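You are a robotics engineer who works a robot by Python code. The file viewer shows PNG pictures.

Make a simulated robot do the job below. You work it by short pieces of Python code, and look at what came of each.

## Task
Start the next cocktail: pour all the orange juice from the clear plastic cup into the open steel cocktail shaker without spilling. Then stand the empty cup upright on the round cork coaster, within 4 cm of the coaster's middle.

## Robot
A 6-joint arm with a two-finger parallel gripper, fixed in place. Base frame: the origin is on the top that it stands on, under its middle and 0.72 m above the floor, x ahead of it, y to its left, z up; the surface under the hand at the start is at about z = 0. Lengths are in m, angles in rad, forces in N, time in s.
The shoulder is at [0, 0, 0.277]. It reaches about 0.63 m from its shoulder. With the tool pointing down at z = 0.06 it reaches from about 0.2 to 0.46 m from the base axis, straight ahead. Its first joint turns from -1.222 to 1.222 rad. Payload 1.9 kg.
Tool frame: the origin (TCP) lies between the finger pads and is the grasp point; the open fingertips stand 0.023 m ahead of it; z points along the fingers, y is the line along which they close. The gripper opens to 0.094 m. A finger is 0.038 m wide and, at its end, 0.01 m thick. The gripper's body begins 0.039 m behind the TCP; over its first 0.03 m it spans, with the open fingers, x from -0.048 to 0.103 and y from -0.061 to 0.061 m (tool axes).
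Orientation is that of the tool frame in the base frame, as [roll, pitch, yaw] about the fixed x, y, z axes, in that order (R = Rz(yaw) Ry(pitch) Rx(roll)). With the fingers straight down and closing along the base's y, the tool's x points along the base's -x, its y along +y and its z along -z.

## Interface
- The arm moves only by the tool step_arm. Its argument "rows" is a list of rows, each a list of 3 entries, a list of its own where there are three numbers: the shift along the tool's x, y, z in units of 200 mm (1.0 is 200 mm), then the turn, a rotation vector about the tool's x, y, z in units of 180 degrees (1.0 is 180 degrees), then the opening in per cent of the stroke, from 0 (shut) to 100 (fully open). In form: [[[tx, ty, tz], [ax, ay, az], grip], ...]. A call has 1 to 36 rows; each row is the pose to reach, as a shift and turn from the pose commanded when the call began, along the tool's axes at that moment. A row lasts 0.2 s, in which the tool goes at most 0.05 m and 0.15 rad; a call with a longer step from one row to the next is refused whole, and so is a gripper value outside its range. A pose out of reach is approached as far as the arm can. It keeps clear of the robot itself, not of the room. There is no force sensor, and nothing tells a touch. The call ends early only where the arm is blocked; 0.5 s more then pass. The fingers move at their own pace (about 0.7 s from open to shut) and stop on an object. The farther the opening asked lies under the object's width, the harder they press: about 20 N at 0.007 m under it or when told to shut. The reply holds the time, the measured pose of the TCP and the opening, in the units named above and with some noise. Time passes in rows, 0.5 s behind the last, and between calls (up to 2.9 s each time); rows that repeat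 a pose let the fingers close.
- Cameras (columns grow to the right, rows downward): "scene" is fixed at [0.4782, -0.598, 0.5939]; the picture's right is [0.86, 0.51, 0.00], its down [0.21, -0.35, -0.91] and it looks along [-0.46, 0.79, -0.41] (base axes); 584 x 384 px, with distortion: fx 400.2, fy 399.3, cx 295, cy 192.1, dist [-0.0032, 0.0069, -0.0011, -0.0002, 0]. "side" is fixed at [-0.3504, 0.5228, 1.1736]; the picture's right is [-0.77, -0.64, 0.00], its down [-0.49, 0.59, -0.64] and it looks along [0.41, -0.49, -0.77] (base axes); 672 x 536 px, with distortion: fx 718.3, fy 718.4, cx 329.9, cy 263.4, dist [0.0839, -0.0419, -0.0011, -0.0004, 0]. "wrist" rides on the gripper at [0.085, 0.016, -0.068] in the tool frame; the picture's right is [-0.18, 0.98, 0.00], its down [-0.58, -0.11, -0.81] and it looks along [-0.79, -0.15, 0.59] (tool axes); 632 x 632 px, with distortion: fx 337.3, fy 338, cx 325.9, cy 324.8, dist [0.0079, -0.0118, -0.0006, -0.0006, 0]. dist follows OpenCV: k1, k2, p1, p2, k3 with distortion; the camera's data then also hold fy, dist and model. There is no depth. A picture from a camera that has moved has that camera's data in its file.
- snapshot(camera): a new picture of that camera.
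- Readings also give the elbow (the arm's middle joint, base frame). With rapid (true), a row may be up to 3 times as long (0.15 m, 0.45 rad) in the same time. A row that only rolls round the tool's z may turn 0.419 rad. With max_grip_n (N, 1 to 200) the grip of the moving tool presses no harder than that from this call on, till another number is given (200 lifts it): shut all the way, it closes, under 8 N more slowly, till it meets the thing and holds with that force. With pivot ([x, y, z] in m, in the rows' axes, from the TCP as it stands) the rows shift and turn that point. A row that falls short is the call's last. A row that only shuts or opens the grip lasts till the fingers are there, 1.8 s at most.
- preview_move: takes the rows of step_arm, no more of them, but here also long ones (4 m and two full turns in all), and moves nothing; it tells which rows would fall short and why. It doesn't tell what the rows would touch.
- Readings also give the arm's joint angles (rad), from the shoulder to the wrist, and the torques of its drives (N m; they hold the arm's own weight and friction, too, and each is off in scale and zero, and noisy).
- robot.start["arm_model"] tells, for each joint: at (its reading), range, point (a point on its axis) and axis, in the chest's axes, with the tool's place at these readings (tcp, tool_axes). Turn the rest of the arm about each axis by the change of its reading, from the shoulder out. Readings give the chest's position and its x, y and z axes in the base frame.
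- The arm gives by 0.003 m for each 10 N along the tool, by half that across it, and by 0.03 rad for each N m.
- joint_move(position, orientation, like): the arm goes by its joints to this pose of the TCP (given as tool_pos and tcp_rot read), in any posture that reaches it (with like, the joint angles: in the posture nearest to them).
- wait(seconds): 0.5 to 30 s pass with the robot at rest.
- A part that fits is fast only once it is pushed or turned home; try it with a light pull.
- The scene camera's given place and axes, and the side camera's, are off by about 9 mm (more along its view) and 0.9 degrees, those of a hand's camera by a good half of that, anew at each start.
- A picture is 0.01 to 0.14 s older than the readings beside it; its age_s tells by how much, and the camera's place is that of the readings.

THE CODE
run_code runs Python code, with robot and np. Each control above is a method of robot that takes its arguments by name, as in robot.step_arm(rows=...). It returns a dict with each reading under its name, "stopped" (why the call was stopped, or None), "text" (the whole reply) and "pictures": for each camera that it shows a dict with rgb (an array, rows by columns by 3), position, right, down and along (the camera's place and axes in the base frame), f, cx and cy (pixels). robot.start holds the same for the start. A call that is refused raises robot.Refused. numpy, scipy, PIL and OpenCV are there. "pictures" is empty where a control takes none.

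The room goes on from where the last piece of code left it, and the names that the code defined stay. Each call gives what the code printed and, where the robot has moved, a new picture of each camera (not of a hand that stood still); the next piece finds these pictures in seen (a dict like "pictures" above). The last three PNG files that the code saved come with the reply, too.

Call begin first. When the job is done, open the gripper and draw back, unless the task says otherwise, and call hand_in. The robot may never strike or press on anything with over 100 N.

Request:
begin()

```text
The code runs in /workdir/runs/start0.
time: 0.0
tool_pos: [0.1814, -0.1355, 0.4162]
tcp_rot: [-3.14, -0.001, 3.14]
finger_gap: 0.0939
joint angles: [0.639, 0.014, 0.0, 1.435, -0.71, 2.087, -1.347]
joint torques: [0.11, -3.72, -0.13, -3.16, 0.01, 0.04, 0.01]
elbow: [0.0208, -0.0152, 0.5346]
chest position: [0.0003, -0.0008, 0.277]
chest axes: [[1.0, 0.0, 0.0], [0.0, 1.0, 0.0], [0.0, 0.0, 1.0]]
at 0 s; pictures: scene, wrist, side
```

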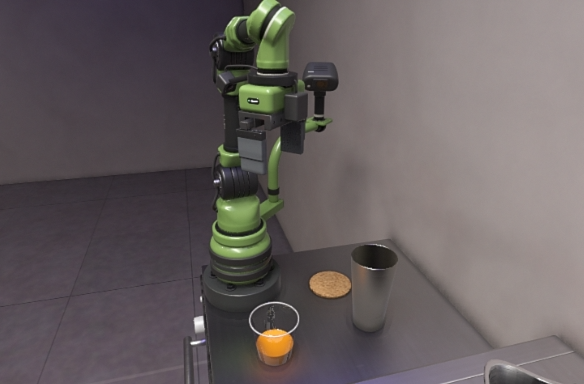

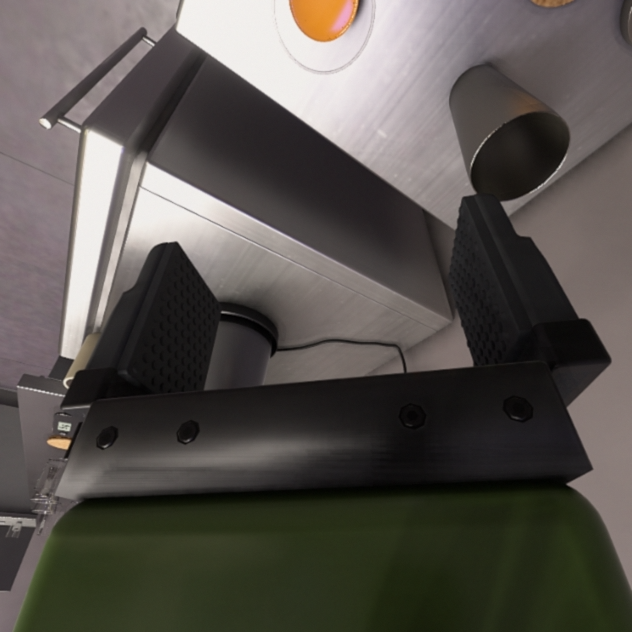

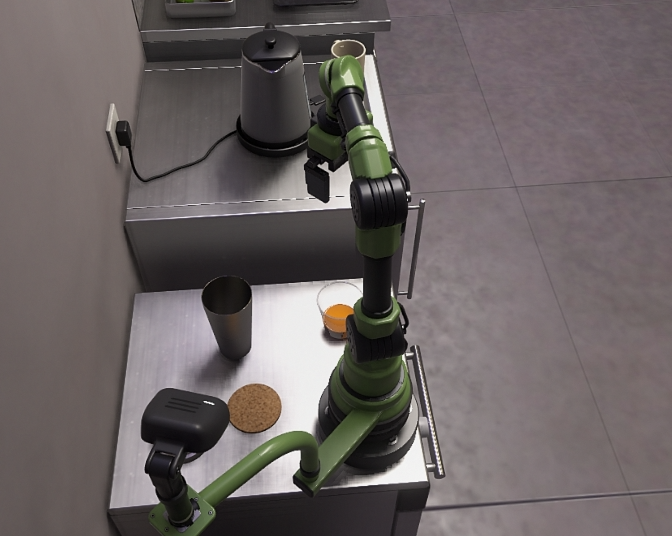

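```python
import numpy as np, cv2
from PIL import Image
s=robot.start
for k,v in s.items():
    if k!='pictures': print(k,':',v)
for k,p in s['pictures'].items():
    print(k,{a:(b if a!='rgb' else b.shape) for a,b in p.items()})
def crop(p,box,sc,name):
    im=Image.fromarray(p['rgb']).crop(box); im=im.resize((im.width*sc,im.height*sc),Image.BICUBIC); im.save(name)
crop(s['pictures']['scene'],(190,210,450,384),5,'a.png')
crop(s['pictures']['side'],(110,250,450,536),4,'b.png')
crop(s['pictures']['wrist'],(232,0,632,240),3,'c.png')
```

```text
stopped : None
text : time: 0.0
tool_pos: [0.1814, -0.1355, 0.4162]
tcp_rot: [-3.14, -0.001, 3.14]
finger_gap: 0.0939
joint angles: [0.639, 0.014, 0.0, 1.435, -0.71, 2.087, -1.347]
joint torques: [0.11, -3.72, -0.13, -3.16, 0.01, 0.04, 0.01]
elbow: [0.0208, -0.0152, 0.5346]
chest position: [0.0003, -0.0008, 0.277]
chest axes: [[1.0, 0.0, 0.0], [0.0, 1.0, 0.0], [0.0, 0.0, 1.0]]
time : 0.0
tool_pos : [0.1814, -0.1355, 0.4162]
tcp_rot : [-3.14, -0.001, 3.14]
finger_gap : 0.0939
joint angles : [0.639, 0.014, 0.0, 1.435, -0.71, 2.087, -1.347]
joint torques : [0.11, -3.72, -0.13, -3.16, 0.01, 0.04, 0.01]
elbow : [0.0208, -0.0152, 0.5346]
chest position : [0.0003, -0.0008, 0.277]
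chest axes : [[1.0, 0.0, 0.0], [0.0, 1.0, 0.0], [0.0, 0.0, 1.0]]
arm_model : {'at': [0.63879, 0.01449, 0.0, 1.43484, -0.71087, 2.08672, -1.34687], 'range': [[-1.18682, 1.18682], [-1.46608, 2.05949], [0.0, 0.0], [0.03491, 2.56563], [-2.86234, 2.86234], [-2.86234, 2.86234], [-3.00197, 3.00197]], 'point': [[0.0, 0.0, -0.107], [0.0, 0.0, 0.0], [0.0009, -0.0007, 0.0773], [0.0225, -0.0167, 0.2572], [0.0718, -0.0533, 0.2893], [0.1815, -0.1348, 0.3059], [0.1815, -0.1349, 0.2459]], 'axis': [[0.0, 0.0, -1.0], [0.5963, 0.8028, 0.0], [0.0, 0.0, 0.0], [0.5963, 0.8028, 0.0], [0.7969, -0.5919, 0.1213], [0.8448, 0.1899, -0.5003], [0.0004, -0.0021, -1.0]], 'slides': [False, False, False, False, False, False, False], 'tcp': [0.1815, -0.1351, 0.1389], 'tool_axes': [[-1.0, 0.0017, -0.0004], [0.0017, 1.0, -0.0021], [0.0004, -0.0021, -1.0]]}
scene {'position': array([ 0.4782, -0.598 ,  0.5939]), 'right': array([0.8628, 0.5055, 0.    ]), 'down': array([ 0.2067, -0.3527, -0.9126]), 'along': array([-0.4613,  0.7874, -0.4088]), 'f': 400.2, 'cx': 295.0, 'cy': 192.1, 'fy': 399.3, 'dist': array([-0.0032,  0.0069, -0.0011, -0.0002,  0.    ]), 'model': 'radial', 'age_s': 0.07, 'rgb': (384, 584, 3)}
wrist {'position': array([ 0.0973, -0.1173,  0.484 ]), 'right': array([ 0.1869,  0.9824, -0.0015]), 'down': array([ 0.5802, -0.1092,  0.8071]), 'along': array([ 0.7927, -0.1517, -0.5904]), 'f': 337.3, 'cx': 325.9, 'cy': 324.8, 'fy': 338.0, 'dist': array([ 0.0079, -0.0118, -0.0006, -0.0006,  0.    ]), 'model': 'radial', 'age_s': 0.037, 'rgb': (632, 632, 3)}
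side {'position': array([-0.3504,  0.5228,  1.1736]), 'right': array([-0.7652, -0.6437,  0.    ]), 'down': array([-0.4935,  0.5866, -0.6421]), 'along': array([ 0.4134, -0.4914, -0.7666]), 'f': 718.3, 'cx': 329.9, 'cy': 263.4, 'fy': 718.4, 'dist': array([ 0.0839, -0.0419, -0.0011, -0.0004,  0.    ]), 'model': 'radial', 'age_s': 0.089, 'rgb': (536, 672, 3)}
at 0 s; pictures: a.png, b.png, c.png
```

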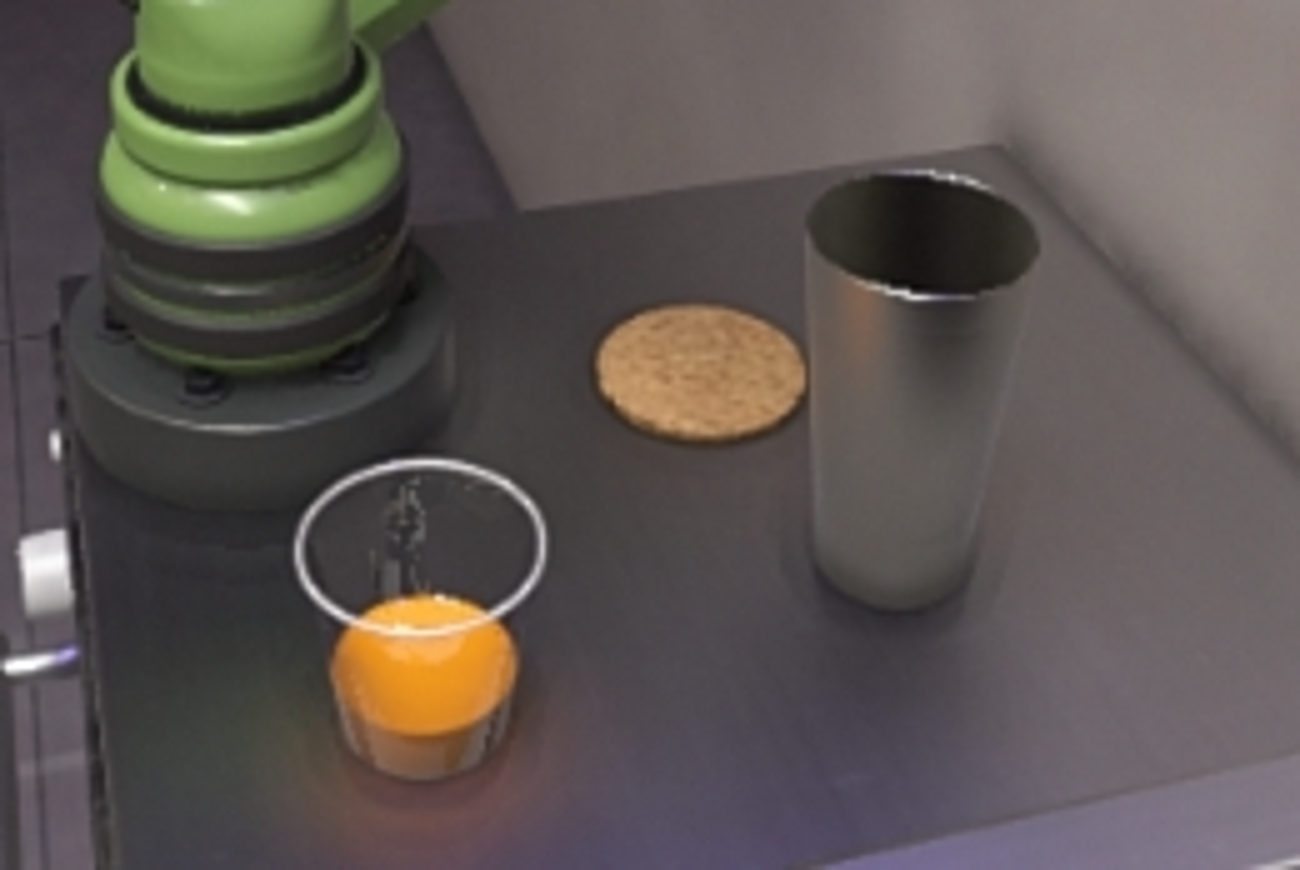

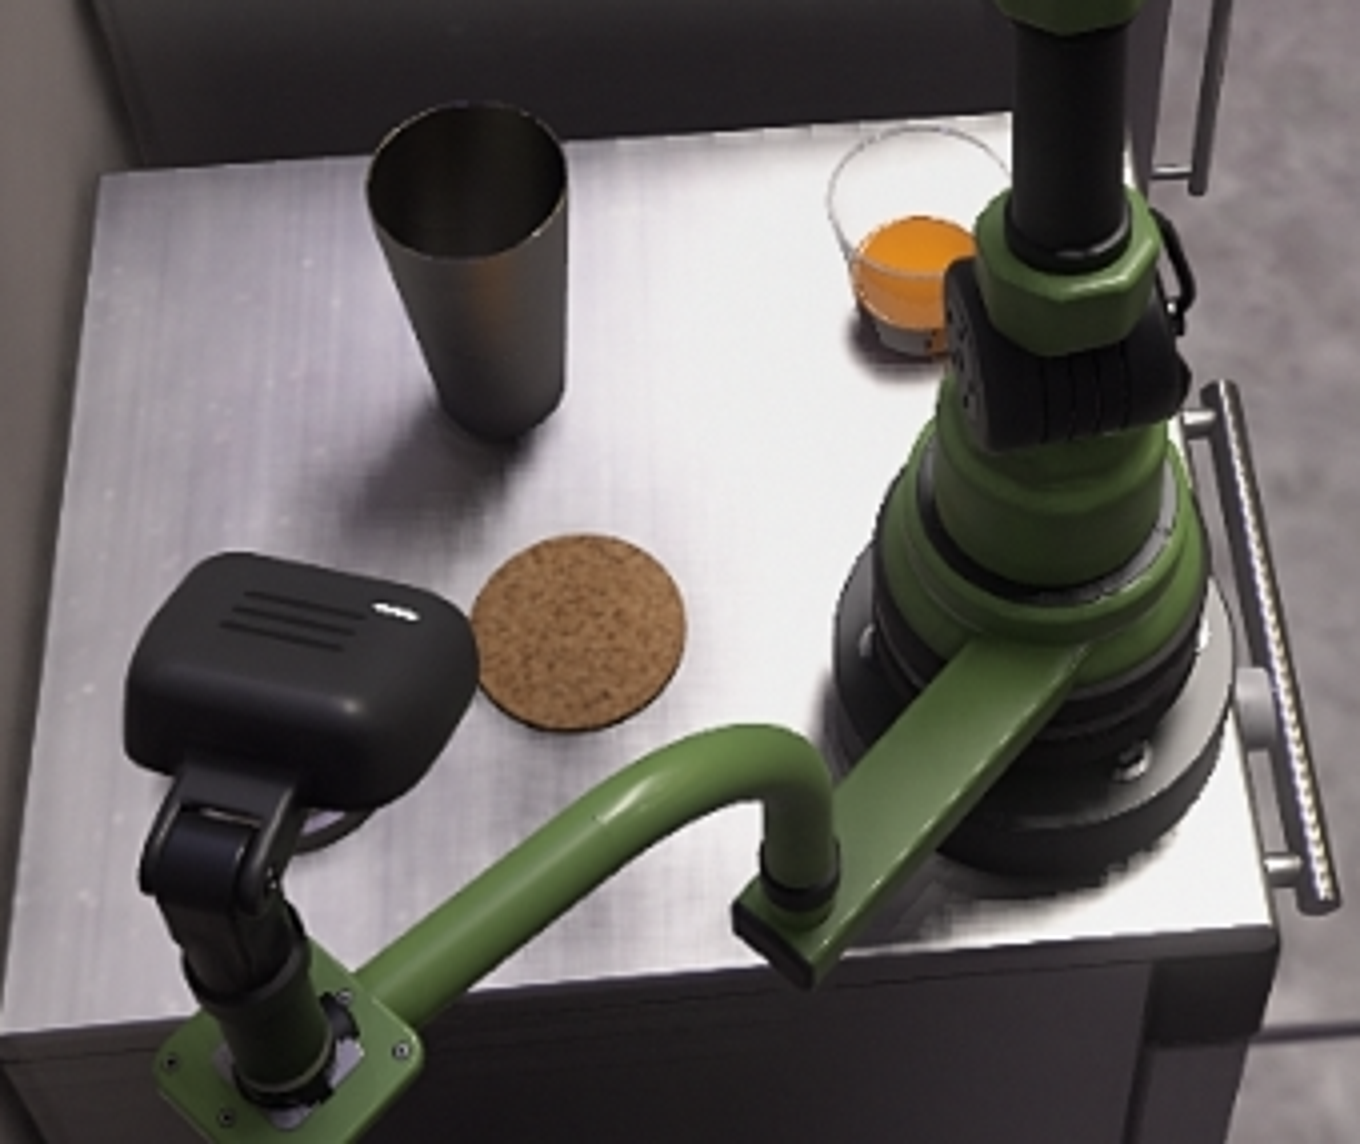

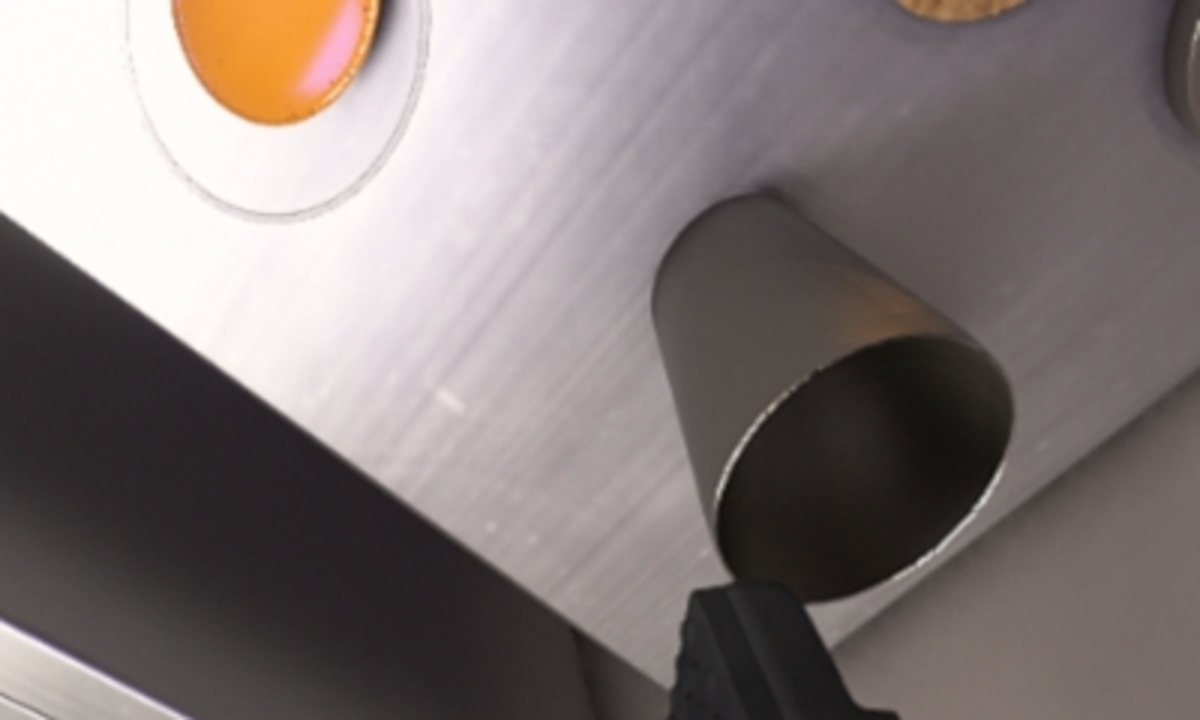

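```python
from scipy.optimize import least_squares
from scipy.spatial.transform import Rotation as Rot
def camR(p): return np.array([p['right'],p['down'],p['along']])
def K(p): return np.array([[p['f'],0,p['cx']],[0,p['fy'],p['cy']],[0,0,1]])
def proj(p,X):
    X=np.atleast_2d(X).astype(float); Xc=(X-p['position'])@camR(p).T
    uv,_=cv2.projectPoints(Xc,np.zeros(3),np.zeros(3),K(p),np.array(p['dist'],float)); return uv[:,0]
def ray(p,uv):
    uv=np.atleast_2d(uv).astype(float)
    n=cv2.undistortPoints(uv[:,None],K(p),np.array(p['dist'],float))[:,0]
    d=np.c_[n,np.ones(len(n))]@camR(p); return d/np.linalg.norm(d,axis=1)[:,None]
def onz(p,uv,z):
    d=ray(p,uv); t=(z-p['position'][2])/d[:,2]; return p['position']+d*t[:,None]
def fitc(obs,x0,zfix=None):
    def f(x):
        z=x[2] if zfix is None else zfix
        r=[]
        for p,uv in obs:
            P=onz(p,uv,z); r+=list(np.linalg.norm(P[:,:2]-x[:2],axis=1)-x[3])
        return np.array(r+[1e-6*x[2]])
    o=least_squares(f,x0); return o.x.round(4),np.abs(o.fun).max().round(4)
P0=s['pictures']
A=lambda l:(np.array(l)+.5)/5-.5+[190,210]
B=lambda l:(np.array(l)+.5)/4-.5+[110,250]
C=lambda l:(np.array(l)+.5)/3-.5+[232,0]
cupS=A([(298,548),(545,543),(420,461),(422,634),(330,490),(510,485),(335,610),(510,605)])
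cupD=B([(828,205),(860,150),(930,126),(990,150),(850,255),(910,274)])
cupW=C([(127,40),(160,150),(275,220),(380,165),(428,40),(210,200)])
shS=A([(806,225),(1040,243),(915,173),(935,297),(850,278),(850,184),(1000,195),(1010,282)])
shD=B([(367,188),(567,175),(475,102),(460,260),(400,125),(540,122),(400,243),(535,232)])
shW=C([(718,510),(765,415),(850,352),(930,335),(1013,410),(985,495),(900,575),(820,602)])
coS=A([(596,370),(806,375),(700,305),(705,440),(630,325),(775,325),(630,418),(775,420)])
coD=B([(686,625),(585,534),(570,729),(495,570),(655,560),(650,695),(500,700)])
for n,o in dict(cup=[(P0['scene'],cupS),(P0['side'],cupD),(P0['wrist'],cupW)],sh=[(P0['scene'],shS),(P0['side'],shD),(P0['wrist'],shW)],co=[(P0['scene'],coS),(P0['side'],coD)]).items():
    print(n,fitc(o,[.2,0,.1,.04]))
    for i in range(len(o)):
        for j in range(i): print('  ',j,i,fitc([o[i],o[j]],[.2,0,.1,.04]))
for o in [(P0['scene'],coS),(P0['side'],coD)]: print(fitc([o],[.2,0,0,.04],0.005))
print('cup bottom',fitc([(P0['scene'],A([(425,781),(355,750),(497,745),(385,774),(470,770)]))],[.2,-.1,0,.03],0.0))
print('sh bottom',fitc([(P0['scene'],A([(895,611),(817,565),(970,570),(850,600),(940,600)]))],[.2,-.1,0,.03],0.0))
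print('sh bottom',fitc([(P0['side'],B([(500,441),(440,405),(565,390),(465,432),(540,425)]))],[.2,-.1,0,.03],0.0))
print('table',onz(P0['side'],B([(102,177),(1010,115),(1275,925),(0,1035)]),0))
print('table',onz(P0['scene'],A([(1002,146),(62,277),(110,860),(1295,480)]),0))
print('lid',onz(P0['wrist'],C([(1165,50)]),0),onz(P0['side'],B([(330,845)]),0))
```

```text
cup (array([ 0.1618, -0.1257,  0.0869,  0.0477]), np.float64(0.0117))
   0 1 (array([ 0.1578, -0.1215,  0.0844,  0.046 ]), np.float64(0.005))
   0 2 (array([ 0.1667, -0.1354,  0.0992,  0.0446]), np.float64(0.0044))
   1 2 (array([0.6403, 0.3177, 0.5438, 0.7051]), np.float64(0.0172))
sh (array([0.2869, 0.0417, 0.1668, 0.0435]), np.float64(0.0133))
   0 1 (array([0.2834, 0.0462, 0.1651, 0.0438]), np.float64(0.0056))
   0 2 (array([0.2876, 0.0239, 0.1795, 0.0418]), np.float64(0.0035))
   1 2 (array([0.3029, 0.0409, 0.1489, 0.0449]), np.float64(0.0057))
co (array([0.1609, 0.1185, 0.0069, 0.0494]), np.float64(0.0067))
   0 1 (array([0.1609, 0.1185, 0.0069, 0.0494]), np.float64(0.0067))
(array([0.1555, 0.118 , 0.    , 0.0506]), np.float64(0.0026))
(array([0.1673, 0.1215, 0.    , 0.0487]), np.float64(0.0011))
cup bottom (array([ 0.1564, -0.1247,  0.    ,  0.0304]), np.float64(0.0002))
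sh bottom (array([ 162.8968, -283.9322,    0.    ,  327.2265]), np.float64(0.0138))
sh bottom (array([0.2885, 0.049 , 0.    , 0.0307]), np.float64(0.0007))
table [[ 0.53492261  0.08933895  0.        ]
 [ 0.20449411 -0.2416313   0.        ]
 [-0.15348932  0.0302295   0.        ]
 [ 0.22133205  0.40367625  0.        ]]
table [[ 0.21081507  0.39958854  0.        ]
 [-0.16576945  0.02667367  0.        ]
 [ 0.09553167 -0.2356107   0.        ]
 [ 0.41527351  0.1845941   0.        ]]
lid [[ 2.48690953e-01  1.79956391e-01 -5.55111512e-17]] [[0.17841335 0.26234668 0.        ]]
at 0 s; pictures: none, as the robot has not moved
```

```python
am=s['arm_model']; q0=np.array(am['at']); AX=np.array(am['axis']); PT=np.array(am['point'])+[0,0,.277]
RNG=np.array(am['range']); J=[0,1,3,4,5,6]
for i in J: AX[i]/=np.linalg.norm(AX[i])
T0p=np.array(am['tcp'])+[0,0,.277]; T0R=Rot.from_matrix(np.array(am['tool_axes']).T).as_matrix()
def fk(q,full=False):
    R=np.eye(3); t=np.zeros(3); pts=[]
    for i in J:
        pts.append(R@PT[i]+t)
        Ri=Rot.from_rotvec(AX[i]*(q[i]-q0[i])).as_matrix()
        t=R@(PT[i]-Ri@PT[i])+t; R=R@Ri
    if full: return R@T0p+t,R@T0R,np.array(pts)
    return R@T0p+t,R@T0R
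def ik(p,R,qi):
    def f(x):
        q=np.zeros(7); q[J]=x; pp,RR=fk(q)
        return np.r_[(pp-p),0.2*Rot.from_matrix(RR@R.T).as_rotvec()]
    x0=np.clip(np.array(qi)[J],RNG[J,0]+1e-4,RNG[J,1]-1e-4)
    o=least_squares(f,x0,bounds=(RNG[J,0],RNG[J,1]),max_nfev=60)
    q=np.zeros(7); q[J]=o.x; return q,np.linalg.norm(o.fun)
def Rtool(yaw,tilt,roll=0):
    # tool pointing along heading yaw (deg), tilt deg below horizontal, camera side up; roll about the horizontal heading axis
    y,a=np.radians([yaw,tilt]); u=np.array([np.cos(y),np.sin(y),0]); up=np.array([0,0,1.])
    z=u*np.cos(a)-up*np.sin(a); x=u*np.sin(a)+up*np.cos(a)
    return Rot.from_rotvec(u*np.radians(roll)).as_matrix()@np.c_[x,np.cross(z,x),z]
rs=np.random.RandomState(0)
def allik(p,R,n=8):
    out=[]
    for k in range(n):
        qi=np.array([0,.5,0,1.4,rs.uniform(-2.8,2.8),(-1)**k*1.5,rs.uniform(-3,3)])
        q,e=ik(p,R,qi)
        if e<1e-4 and not any(np.abs(q-o).max()<.02 for o in out): out.append(q)
    return out
np.set_printoptions(precision=3,suppress=True,linewidth=160)
print(Rtool(180,90))
for name,c in dict(cup=[.16,-.125,.06],co=[.16,.12,.066]).items():
  for tilt in (10,30,45):
    for yaw in range(-120,180,30):
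        R=Rtool(yaw,tilt); p=np.array(c)-.012*R[:,2]
        o=allik(p,R,4)
        if o: print(name,tilt,yaw,'W',p-.167*R[:,2],*o)
```

```text
[[-1.  0. -0.]
 [ 0.  1.  0.]
 [ 0.  0. -1.]]
cup 10 -120 W [0.248 0.028 0.091] [-0.111  1.408  0.     1.895 -1.421  1.551 -0.322]
cup 10 90 W [ 0.16  -0.301  0.091] [ 1.083  1.475  0.     1.371 -0.201  2.039 -0.545] [ 1.082  1.474  0.     1.372 -1.977 -2.038 -2.322]
cup 10 120 W [ 0.248 -0.278  0.091] [ 0.842  1.543  0.     1.124 -0.676  2.368 -0.79 ]
cup 10 150 W [ 0.313 -0.213  0.091] [ 0.598  1.56   0.     1.069 -1.03   2.457 -0.991] [ 0.598  1.56   0.     1.07  -2.268 -2.456 -2.23 ]
cup 30 -120 W [0.238 0.009 0.149] [-0.039  1.178  0.     2.13  -1.407  1.131 -0.136] [-0.039  1.178  0.     2.131  2.348 -1.13  -2.663]
cup 30 -90 W [0.16  0.03  0.149] [-0.186  1.26   0.     2.458 -2.069  1.222  0.333] [-0.185  1.26   0.     2.458  1.746 -1.223 -2.135]
cup 30 90 W [ 0.16  -0.28   0.149] [ 1.052  1.229  0.     1.673  0.034  1.495 -0.31 ] [ 1.052  1.229  0.     1.674 -2.239 -1.494 -2.584]
cup 30 120 W [ 0.238 -0.259  0.149] [ 0.829  1.277  0.     1.483 -0.33   1.706 -0.439]
cup 30 150 W [ 0.294 -0.203  0.149] [ 0.603  1.289  0.     1.443 -0.61   1.753 -0.573] [ 0.603  1.288  0.     1.444 -2.67  -1.752 -2.633]
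cup 45 -120 W [ 0.223 -0.015  0.187] [ 0.068  1.023  0.     2.281 -1.498  0.845 -0.   ]
cup 45 60 W [ 0.097 -0.235  0.187] [ 1.18   1.027  0.     2.132  0.69   0.903 -0.258] [ 1.18   1.027  0.     2.133 -1.974 -0.902 -2.925]
cup 45 90 W [ 0.16  -0.252  0.187] [ 1.005  1.063  0.     1.893  0.186  1.108 -0.178]
cup 45 120 W [ 0.223 -0.235  0.187] [ 0.81   1.098  0.     1.741 -0.165  1.273 -0.275] [ 0.81   1.098  0.     1.742 -2.598 -1.272 -2.709]
cup 45 150 W [ 0.27  -0.188  0.187] [ 0.61   1.106  0.     1.71  -0.434  1.308 -0.397] [ 0.61   1.106  0.     1.711 -2.844 -1.307 -2.807]
co 10 -120 W [0.248 0.273 0.097] [-0.832  1.509  0.     1.182 -1.076  2.324 -0.954]
co 10 -90 W [0.16  0.296 0.097] [-1.076  1.444  0.     1.424 -1.154  2.008 -0.795]
co 10 60 W [ 0.072 -0.033  0.097] [ 0.428  1.744  0.     2.509  1.149  1.921 -1.723]
co 10 90 W [ 0.16  -0.056  0.097] [ 0.338  1.463  0.     2.251 -1.337 -1.474  2.998] [ 0.339  1.463  0.     2.251  0.952  1.473 -0.996]
co 10 120 W [ 0.248 -0.033  0.097] [ 0.131  1.384  0.     1.913  0.488  1.552 -0.584] [ 0.131  1.384  0.     1.913 -1.741 -1.551 -2.814]
co 10 150 W [0.313 0.032 0.097] [-0.101  1.414  0.     1.568  0.03   1.848 -0.492] [-0.102  1.414  0.     1.569 -1.942 -1.847 -2.465]
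co 30 -120 W [0.238 0.254 0.155] [-0.819  1.249  0.     1.523 -0.713  1.69  -0.596] [-0.819  1.249  0.     1.524 -2.828 -1.689 -2.712]
co 30 -90 W [0.16  0.275 0.155] [-1.044  1.202  0.     1.713 -0.905  1.479 -0.548]
co 30 90 W [ 0.16  -0.035  0.155] [ 0.216  1.231  0.     2.472  1.369  1.2   -0.986]
co 30 120 W [ 0.238 -0.014  0.155] [ 0.061  1.153  0.     2.144  0.763  1.133 -0.466] [ 0.06   1.153  0.     2.145 -1.761 -1.133 -2.992]
co 30 150 W [0.294 0.042 0.155] [-0.143  1.178  0.     1.835  0.243  1.358 -0.297] [-0.144  1.178  0.     1.836 -2.13  -1.357 -2.672]
co 45 -90 W [0.16  0.247 0.193] [-0.995  1.036  0.     1.927 -0.795  1.1   -0.418]
co 45 -60 W [0.097 0.23  0.193] [-1.172  1.001  0.     2.166 -1.179  0.898 -0.208] [-1.172  1.     0.     2.167  2.435 -0.897 -2.876]
co 45 120 W [0.223 0.01  0.193] [-0.046  0.997  0.     2.294  1.017  0.845 -0.421]
co 45 150 W [0.27  0.057 0.193] [-0.207  1.017  0.     2.028  0.405  1.003 -0.183]
at 0 s; pictures: none, as the robot has not moved
```

```python
def tri(obs):
    Am=np.zeros((3,3)); b=np.zeros(3)
    for p,uv in obs:
        d=ray(p,uv)[0]; M=np.eye(3)-np.outer(d,d); Am+=M; b+=M@p['position']
    X=np.linalg.solve(Am,b); return X,[ (proj(p,X)[0]-uv).round(1) for p,uv in obs]
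print(tri([(P0['wrist'],(452,320)),(P0['side'],(126,209)),(P0['scene'],(557,336))]))
for z in (.14,.16,.18,.2):
    print(z,onz(P0['wrist'],[(452,320),(146,162)],z),onz(P0['side'],[(126,209),(350,196)],z),onz(P0['scene'],[(557,336),(360,383)],z))
crop(P0['scene'],(190,0,370,200),5,'a.png')
crop(P0['side'],(100,20,440,300),4,'b.png')
crop(P0['wrist'],(0,0,500,400),2,'c.png')
```

```text
(array([0.594, 0.012, 0.14 ]), [array([3. , 2.7]), array([4.9, 2.9]), array([4.8, 1.1])])
0.14 [[ 0.585  0.007  0.14 ]
 [ 0.243 -0.336  0.14 ]] [[ 0.608  0.013  0.14 ]
 [ 0.291 -0.303  0.14 ]] [[ 0.588  0.011  0.14 ]
 [ 0.359 -0.222  0.14 ]]
0.16 [[ 0.557 -0.001  0.16 ]
 [ 0.235 -0.323  0.16 ]] [[ 0.589  0.023  0.16 ]
 [ 0.278 -0.287  0.16 ]] [[ 0.583 -0.016  0.16 ]
 [ 0.364 -0.239  0.16 ]]
0.18 [[ 0.528 -0.008  0.18 ]
 [ 0.226 -0.311  0.18 ]] [[ 0.571  0.033  0.18 ]
 [ 0.266 -0.271  0.18 ]] [[ 0.578 -0.042  0.18 ]
 [ 0.37  -0.255  0.18 ]]
0.2 [[ 0.5   -0.015  0.2  ]
 [ 0.218 -0.298  0.2  ]] [[ 0.552  0.043  0.2  ]
 [ 0.254 -0.255  0.2  ]] [[ 0.574 -0.069  0.2  ]
 [ 0.375 -0.272  0.2  ]]
at 0 s; pictures: a.png, b.png, c.png
```

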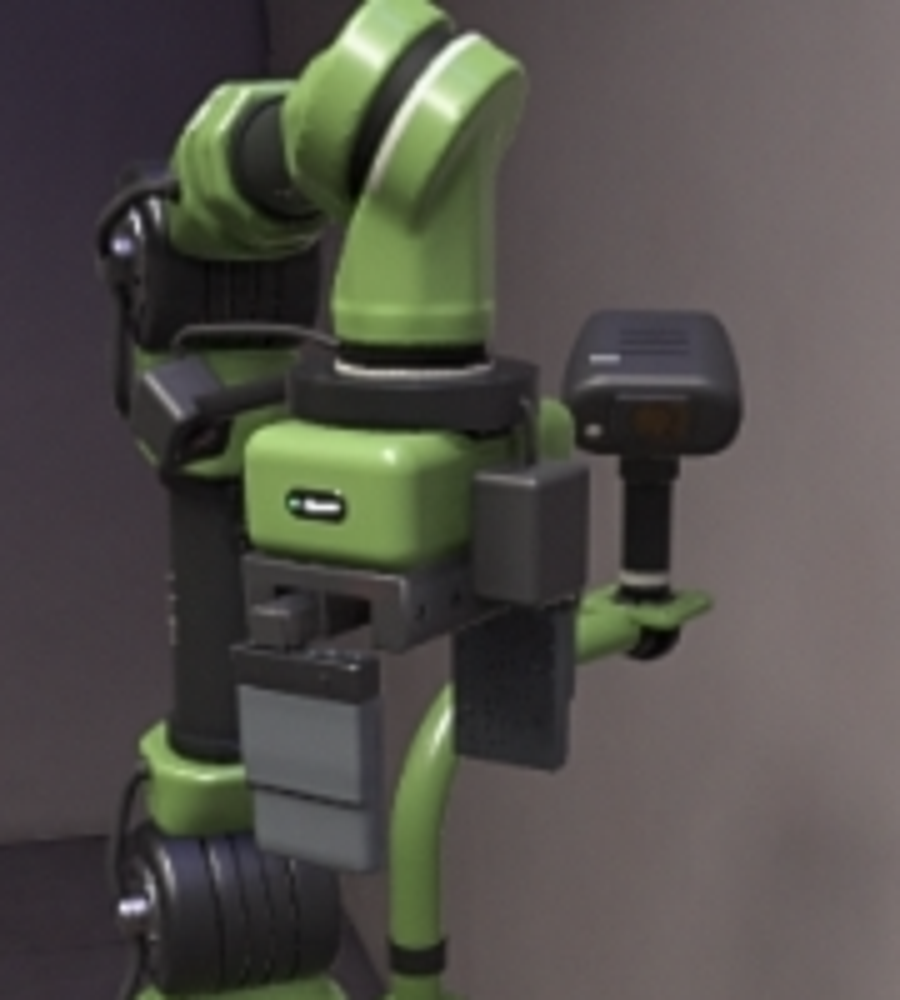

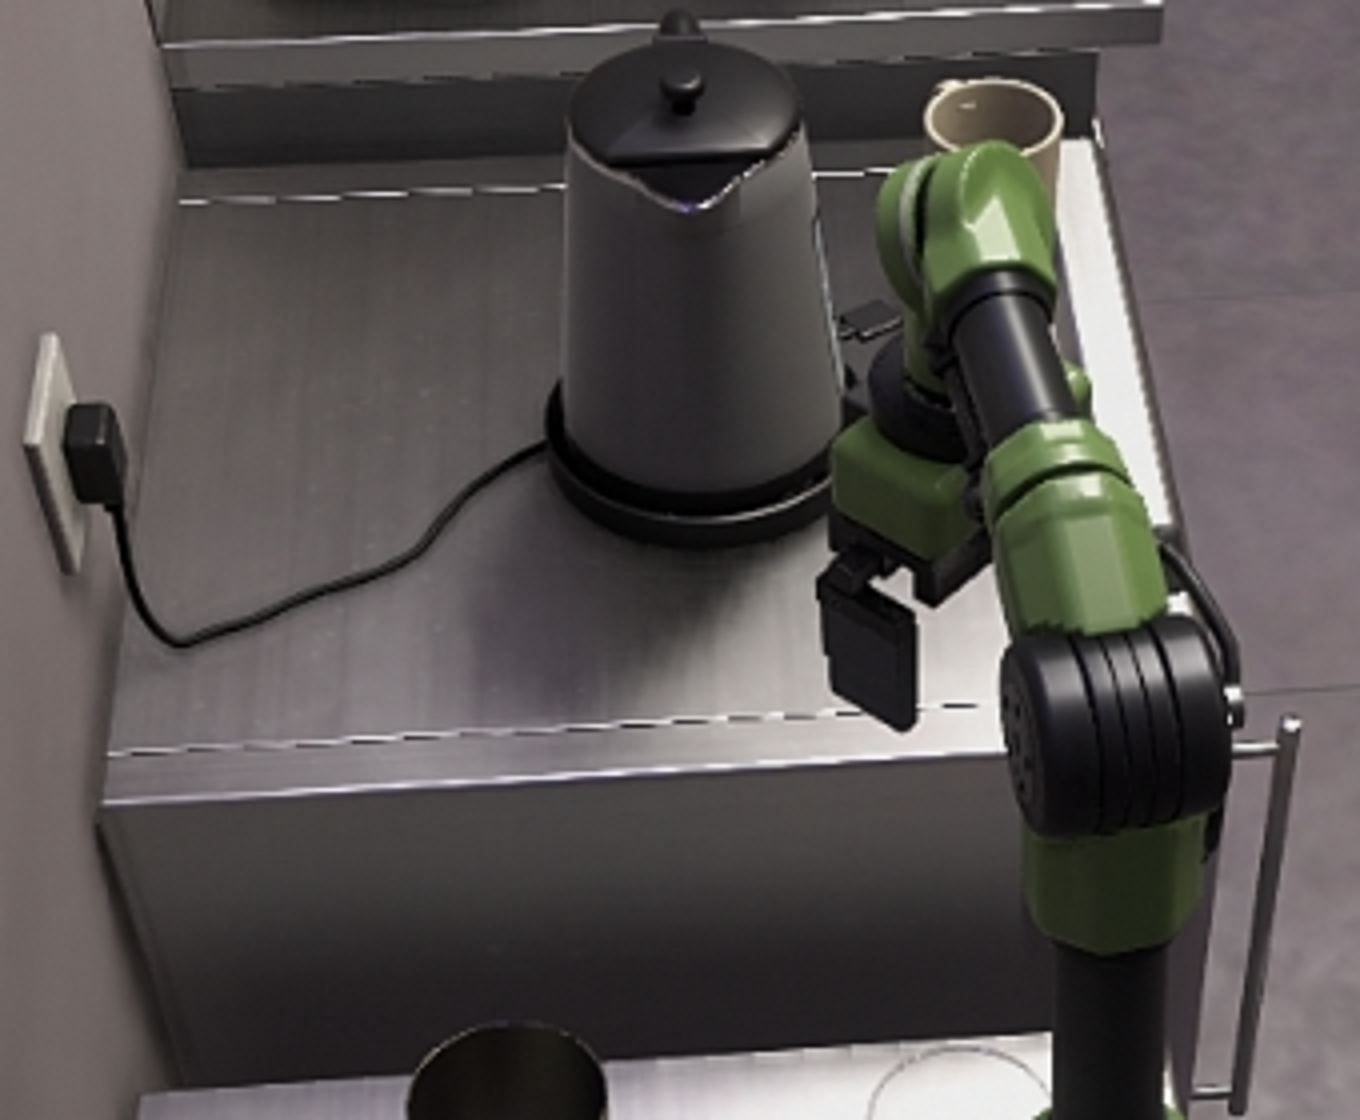

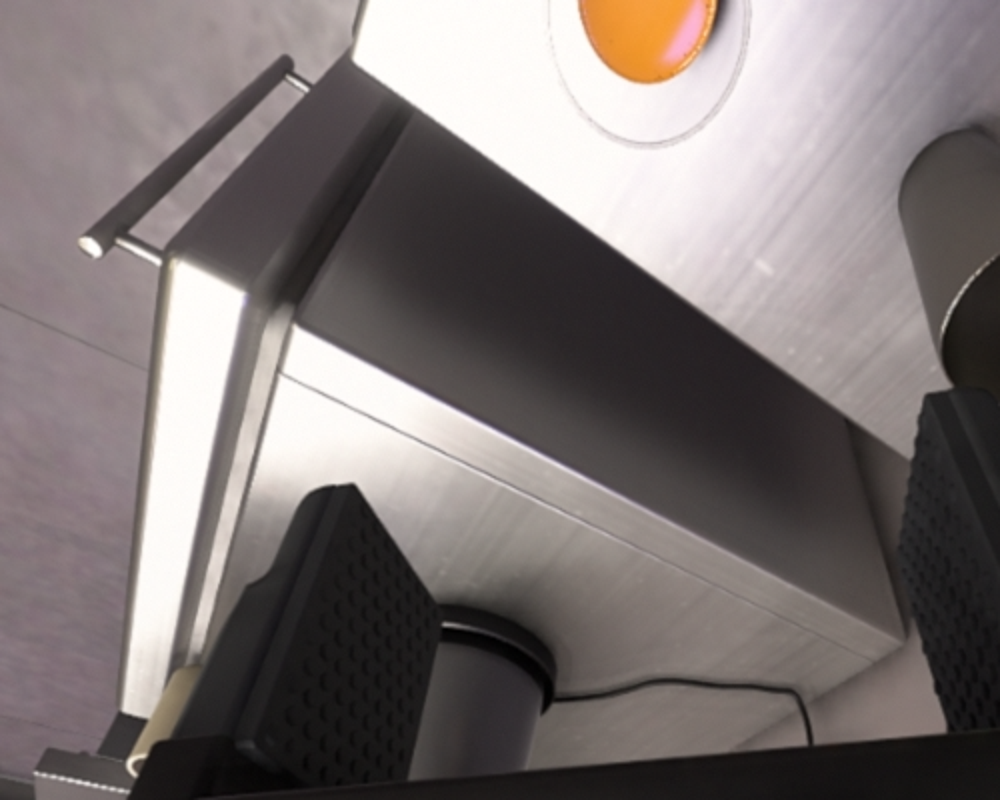

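```python
from scipy.spatial.transform import Slerp
st=dict(p=T0p.copy(),R=T0R.copy(),q=q0.copy(),g=100.0,last=s)
views=[]
def meas(r): return np.array(r['tool_pos']),Rot.from_euler('xyz',r['tcp_rot']).as_matrix()
def mkrows(poses,grips=None):
    rows=[]
    for i,(p,R) in enumerate(poses):
        t=st['R'].T@(p-st['p'])/.2; a=Rot.from_matrix(st['R'].T@R).as_rotvec()/np.pi
        rows.append([[float(v) for v in t],[float(v) for v in a],float(st['g'] if grips is None else grips[i])])
    return rows
def line(p1,R1,v=.02,w=.08,p0=None,R0=None,ease=True):
    p0=st['p'] if p0 is None else p0; R0=st['R'] if R0 is None else R0
    p1=np.array(p1,float); rv=Rot.from_matrix(R0.T@R1).as_rotvec()
    n=max(np.linalg.norm(p1-p0)/v,np.linalg.norm(rv)/w)
    n=max(2,int(np.ceil(n*(1.57 if ease else 1))))
    u=np.arange(1,n+1)/n
    if ease: u=.5-.5*np.cos(np.pi*u)
    return [(p0+(p1-p0)*k,R0@Rot.from_rotvec(rv*k).as_matrix()) for k in u]
def check(poses,q=None,verbose=True):
    q=st['q'] if q is None else q; Q=[];E=[];Ws=[]
    for p,R in poses:
        q,e=ik(p,R,q); Q.append(q);E.append(e);Ws.append(p-.167*R[:,2])
    Q=np.array(Q);Ws=np.array(Ws)
    if verbose: print('n',len(Q),'maxerr %.4f'%max(E),'max dq',np.abs(np.diff(Q,axis=0)).max().round(3) if len(Q)>1 else 0,'qend',Q[-1],'qmin',Q.min(0),'qmax',Q.max(0),'Wend',Ws[-1])
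    return Q,max(E)
def run(poses,grips=None,**kw):
    r=None
    for i in range(0,len(poses),36):
        ch=poses[i:i+36]; g=None if grips is None else grips[i:i+36]
        r=robot.step_arm(rows=mkrows(ch,g),**kw)
        st['p'],st['R']=ch[-1][0].copy(),ch[-1][1].copy()
        if g is not None: st['g']=g[-1]
        st['q']=np.array(r['joint angles']); st['last']=r
        pm,Rm=meas(r); dp=pm-st['p']; dr=Rot.from_matrix(Rm@st['R'].T).as_rotvec()
        print('t',r['time'],'pos',pm,'err mm',(dp*1e3).round(1),'rot err',dr,'gap',r['finger_gap'],'stopped',r['stopped'])
        if r['stopped'] or np.linalg.norm(dp)>.008:
            print(r['text']); st['p'],st['R']=pm,Rm; raise RuntimeError('stopped')
    return r
ps=line([.17,-.07,.36],Rtool(135,55),v=.025,w=.1)
check(ps)
print(robot.preview_move(rows=mkrows(ps))['text'])
```

```text
n 16 maxerr 0.0000 max dq 0.061 qend [ 0.525  0.191  0.     1.639 -0.787  2.446 -0.677] qmin [ 0.523  0.016  0.     1.436 -0.854  2.092 -1.34 ] qmax [ 0.636  0.191  0.     1.639 -0.715  2.446 -0.677] Wend [ 0.238 -0.138  0.497]
every row is in reach
at 0 s; pictures: scene, wrist, side
```

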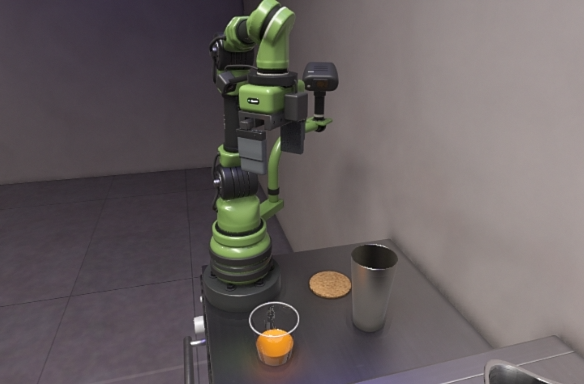

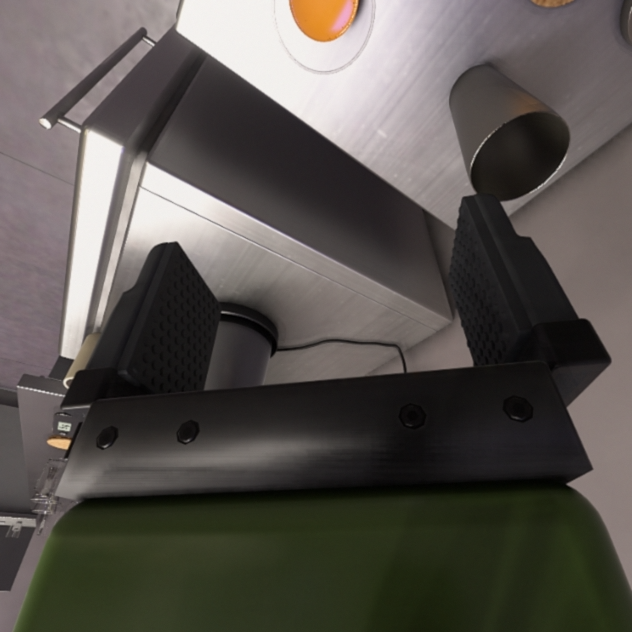

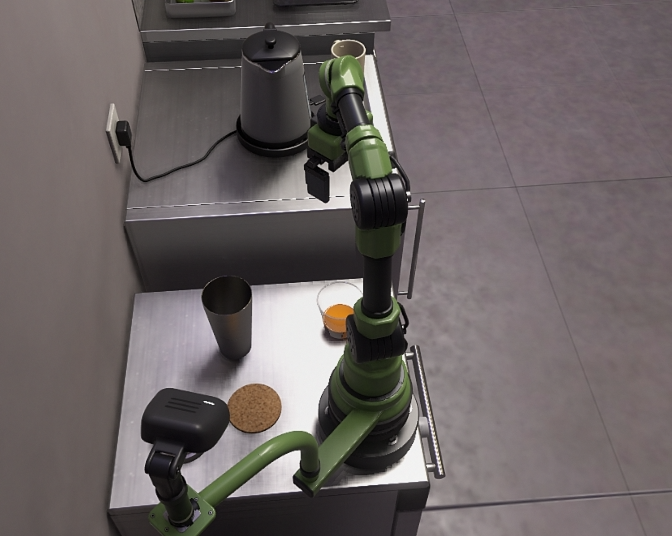

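```python
ps=line([.21,-.07,.32],Rtool(135,55),v=.025,w=.1)
check(ps)
r=run(ps); print(r['text']); print(r['pictures'].keys())
```

```text
n 16 maxerr 0.0000 max dq 0.083 qend [ 0.461  0.358  0.     1.595 -0.597  2.213 -0.478] qmin [ 0.461  0.017  0.     1.437 -0.76   2.089 -1.337] qmax [ 0.635  0.358  0.     1.595 -0.597  2.223 -0.478] Wend [ 0.278 -0.138  0.457]
t 3.8 pos [ 0.209 -0.069  0.321] err mm [-0.5  0.8  0.7] rot err [-0.004  0.     0.003] gap 0.0939 stopped None
time: 3.8
tool_pos: [0.2095, -0.0692, 0.3207]
tcp_rot: [-3.138, -0.608, 2.357]
finger_gap: 0.0939
joint angles: [0.457, 0.358, 0.0, 1.593, -0.599, 2.211, -0.475]
joint torques: [0.49, -4.77, -0.1, -2.63, 0.29, 0.39, 0.02]
elbow: [0.1012, -0.0507, 0.5112]
joints allow a turn about the tool's z of: [3.491, -2.443]
chest position: [0.0003, -0.0008, 0.277]
chest axes: [[1.0, 0.0, 0.0], [0.0, 1.0, 0.0], [0.0, 0.0, 1.0]]
dict_keys([])
at 4 s; pictures: scene, wrist, side
```

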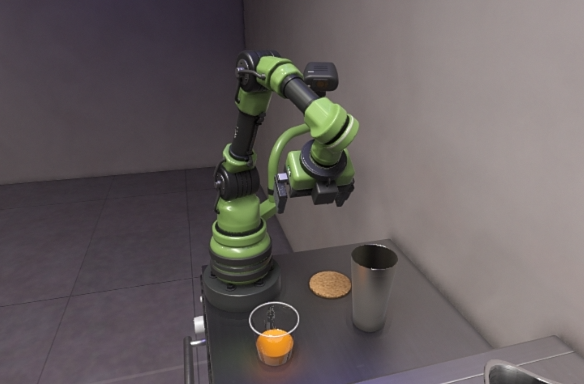

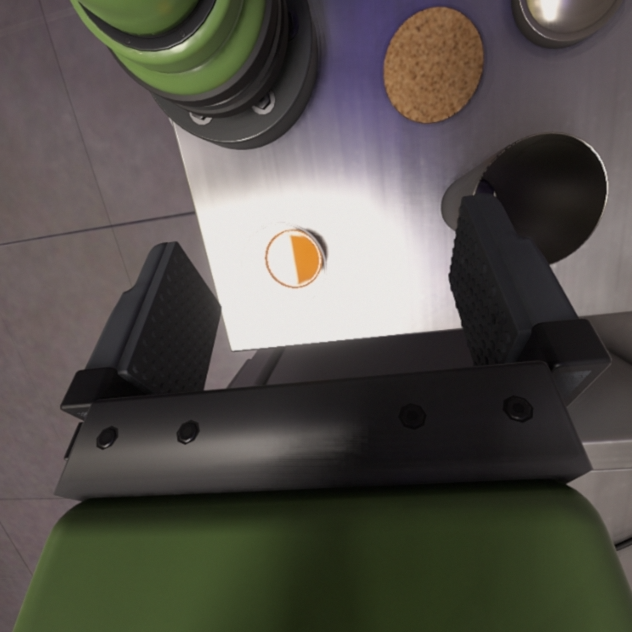

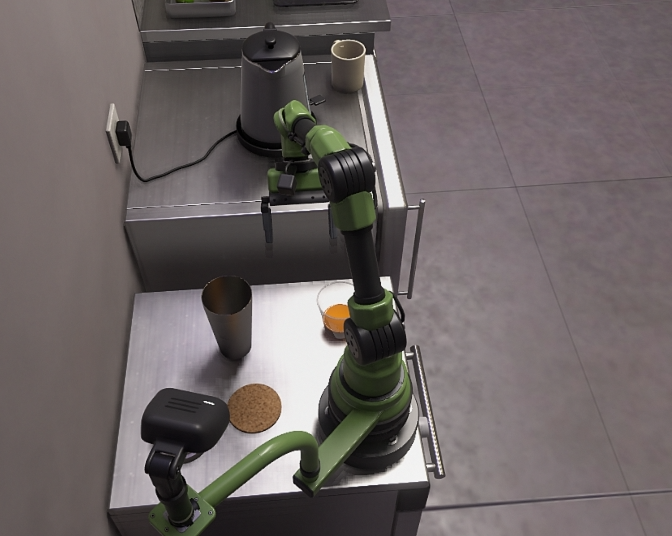

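```python
V=[dict(P0),dict(seen)]
VP=[meas(s),meas(st['last'])]
ps=line([.19,-.14,.25],Rtool(90,40),v=.025,w=.1)
Q,e=check(ps); assert e<1e-3
r=run(ps)
```

```text
n 13 maxerr 0.0000 max dq 0.06 qend [ 0.954  0.591  0.     1.729 -0.171  1.939 -0.193] qmin [ 0.468  0.361  0.     1.598 -0.59   1.939 -0.473] qmax [ 0.954  0.591  0.     1.729 -0.171  2.208 -0.193] Wend [ 0.19  -0.268  0.357]
t 6.8 pos [ 0.19 -0.14  0.25] err mm [-0.3  0.4  0. ] rot err [-0.002  0.005  0.003] gap 0.0939 stopped None
at 7 s; pictures: scene, wrist, side
```

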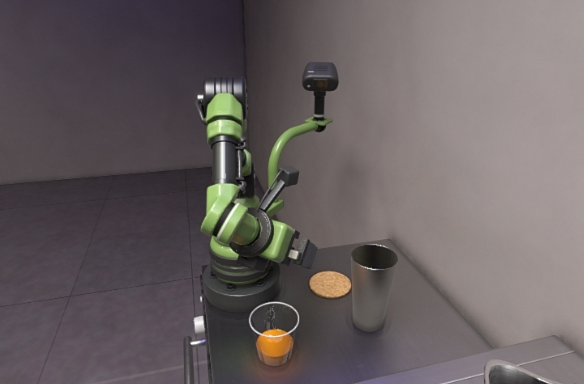

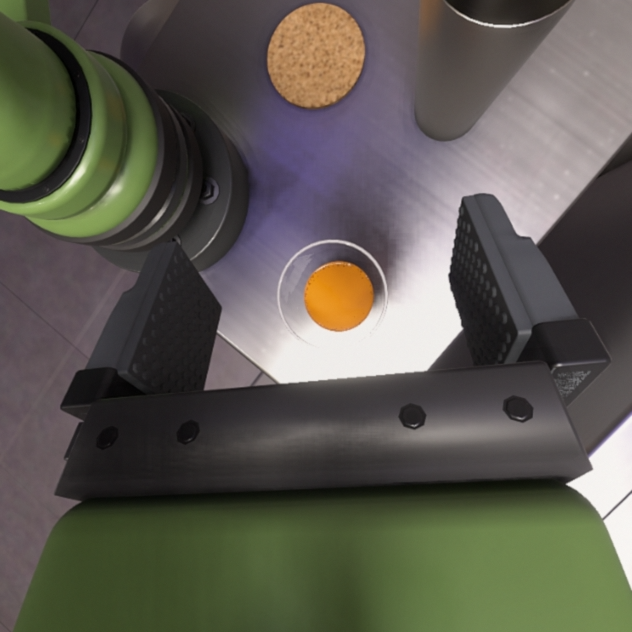

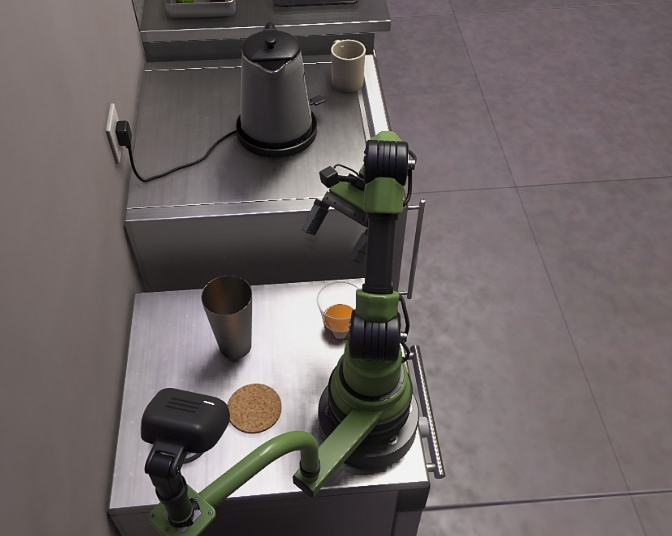

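```python
V.append(dict(seen)); VP.append(meas(st['last']))
def snap():
    d={}
    for c in ('scene','wrist','side'):
        r=robot.snapshot(camera=c); d[c]=r['pictures'][c]
    return d
ps=line([.26,-.04,.29],Rtool(80,35),v=.025,w=.1)
Q,e=check(ps); assert e<1e-3
r=run(ps); robot.wait(seconds=.5); V.append(snap()); VP.append(meas(r))
Image.fromarray(V[-1]['wrist']['rgb']).save('a.png')
ps=line([.165,-.20,.18],Rtool(90,25),v=.025,w=.1)
Q,e=check(ps); assert e<1e-3
r=run(ps)
```

```text
n 9 maxerr 0.0000 max dq 0.08 qend [0.637 0.418 0.    1.883 0.286 1.759 0.192] qmin [ 0.637  0.418  0.     1.737 -0.158  1.759 -0.182] qmax [0.946 0.584 0.    1.883 0.286 1.935 0.192] Wend [ 0.236 -0.175  0.386]
t 9.2 pos [ 0.26  -0.039  0.291] err mm [0.2 0.6 0.6] rot err [-0.003  0.001  0.002] gap 0.0939 stopped None
n 14 maxerr 0.0000 max dq 0.077 qend [ 1.132  1.045  0.     1.366 -0.414  2.27  -0.525] qmin [ 0.645  0.423  0.     1.366 -0.414  1.764 -0.525] qmax [1.132 1.045 0.    1.883 0.279 2.27  0.18 ] Wend [ 0.165 -0.351  0.251]
t 13.0 pos [ 0.166 -0.2    0.181] err mm [ 0.6 -0.1  1.3] rot err [-0.003  0.001 -0.003] gap 0.0939 stopped None
at 13 s; pictures: scene, wrist, side, a.png
```

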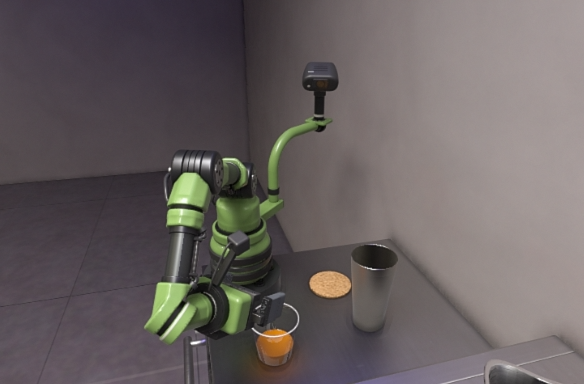

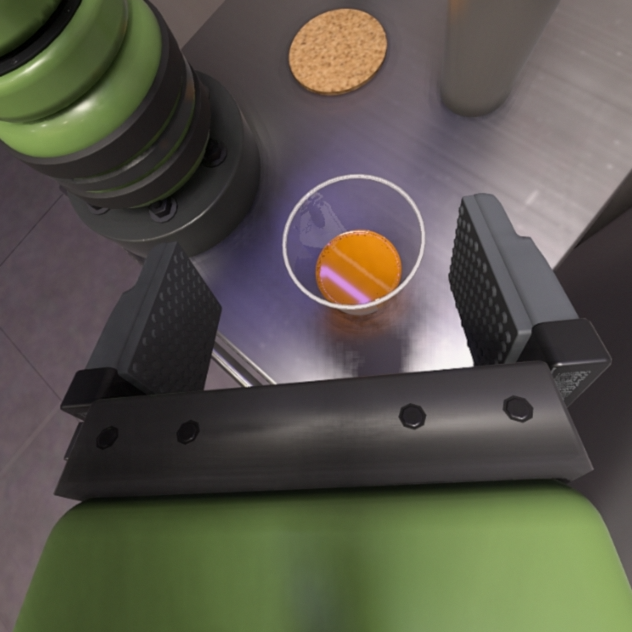

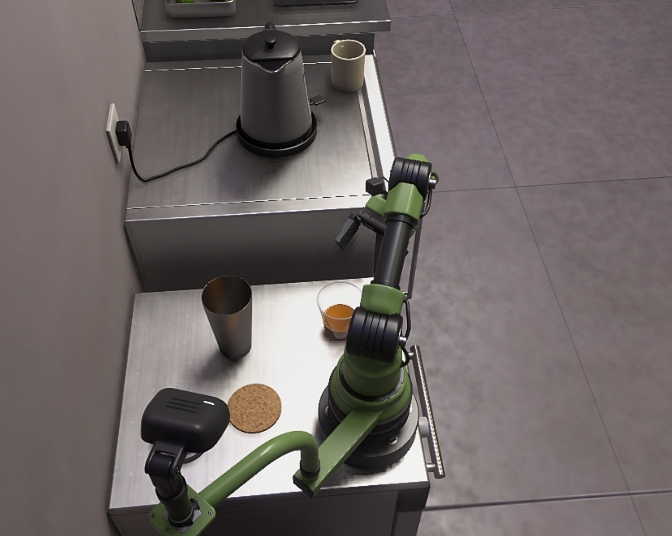

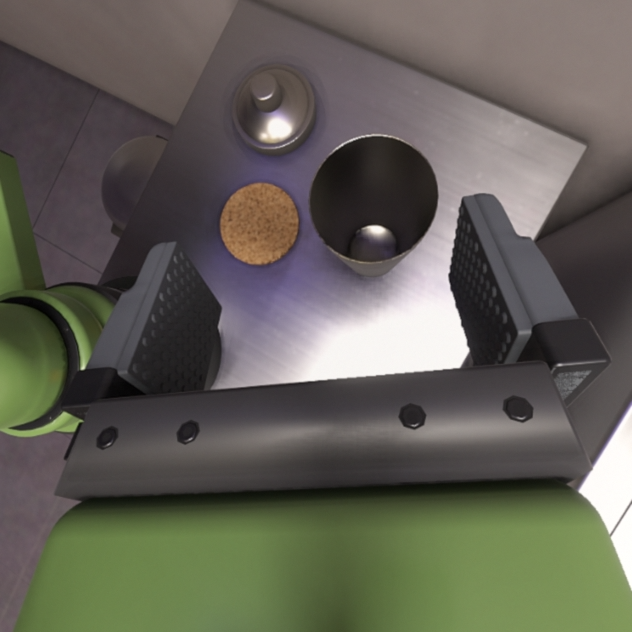

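```python
V.append(dict(seen)); VP.append(meas(st['last']))
crop(V[4]['wrist'],(250,0,530,330),4,'a.png')
crop(V[3]['wrist'],(200,40,460,300),4,'b.png')
crop(V[2]['wrist'],(250,0,590,360),3,'c.png')
```

```text
at 13 s; pictures: a.png, b.png, c.png
```

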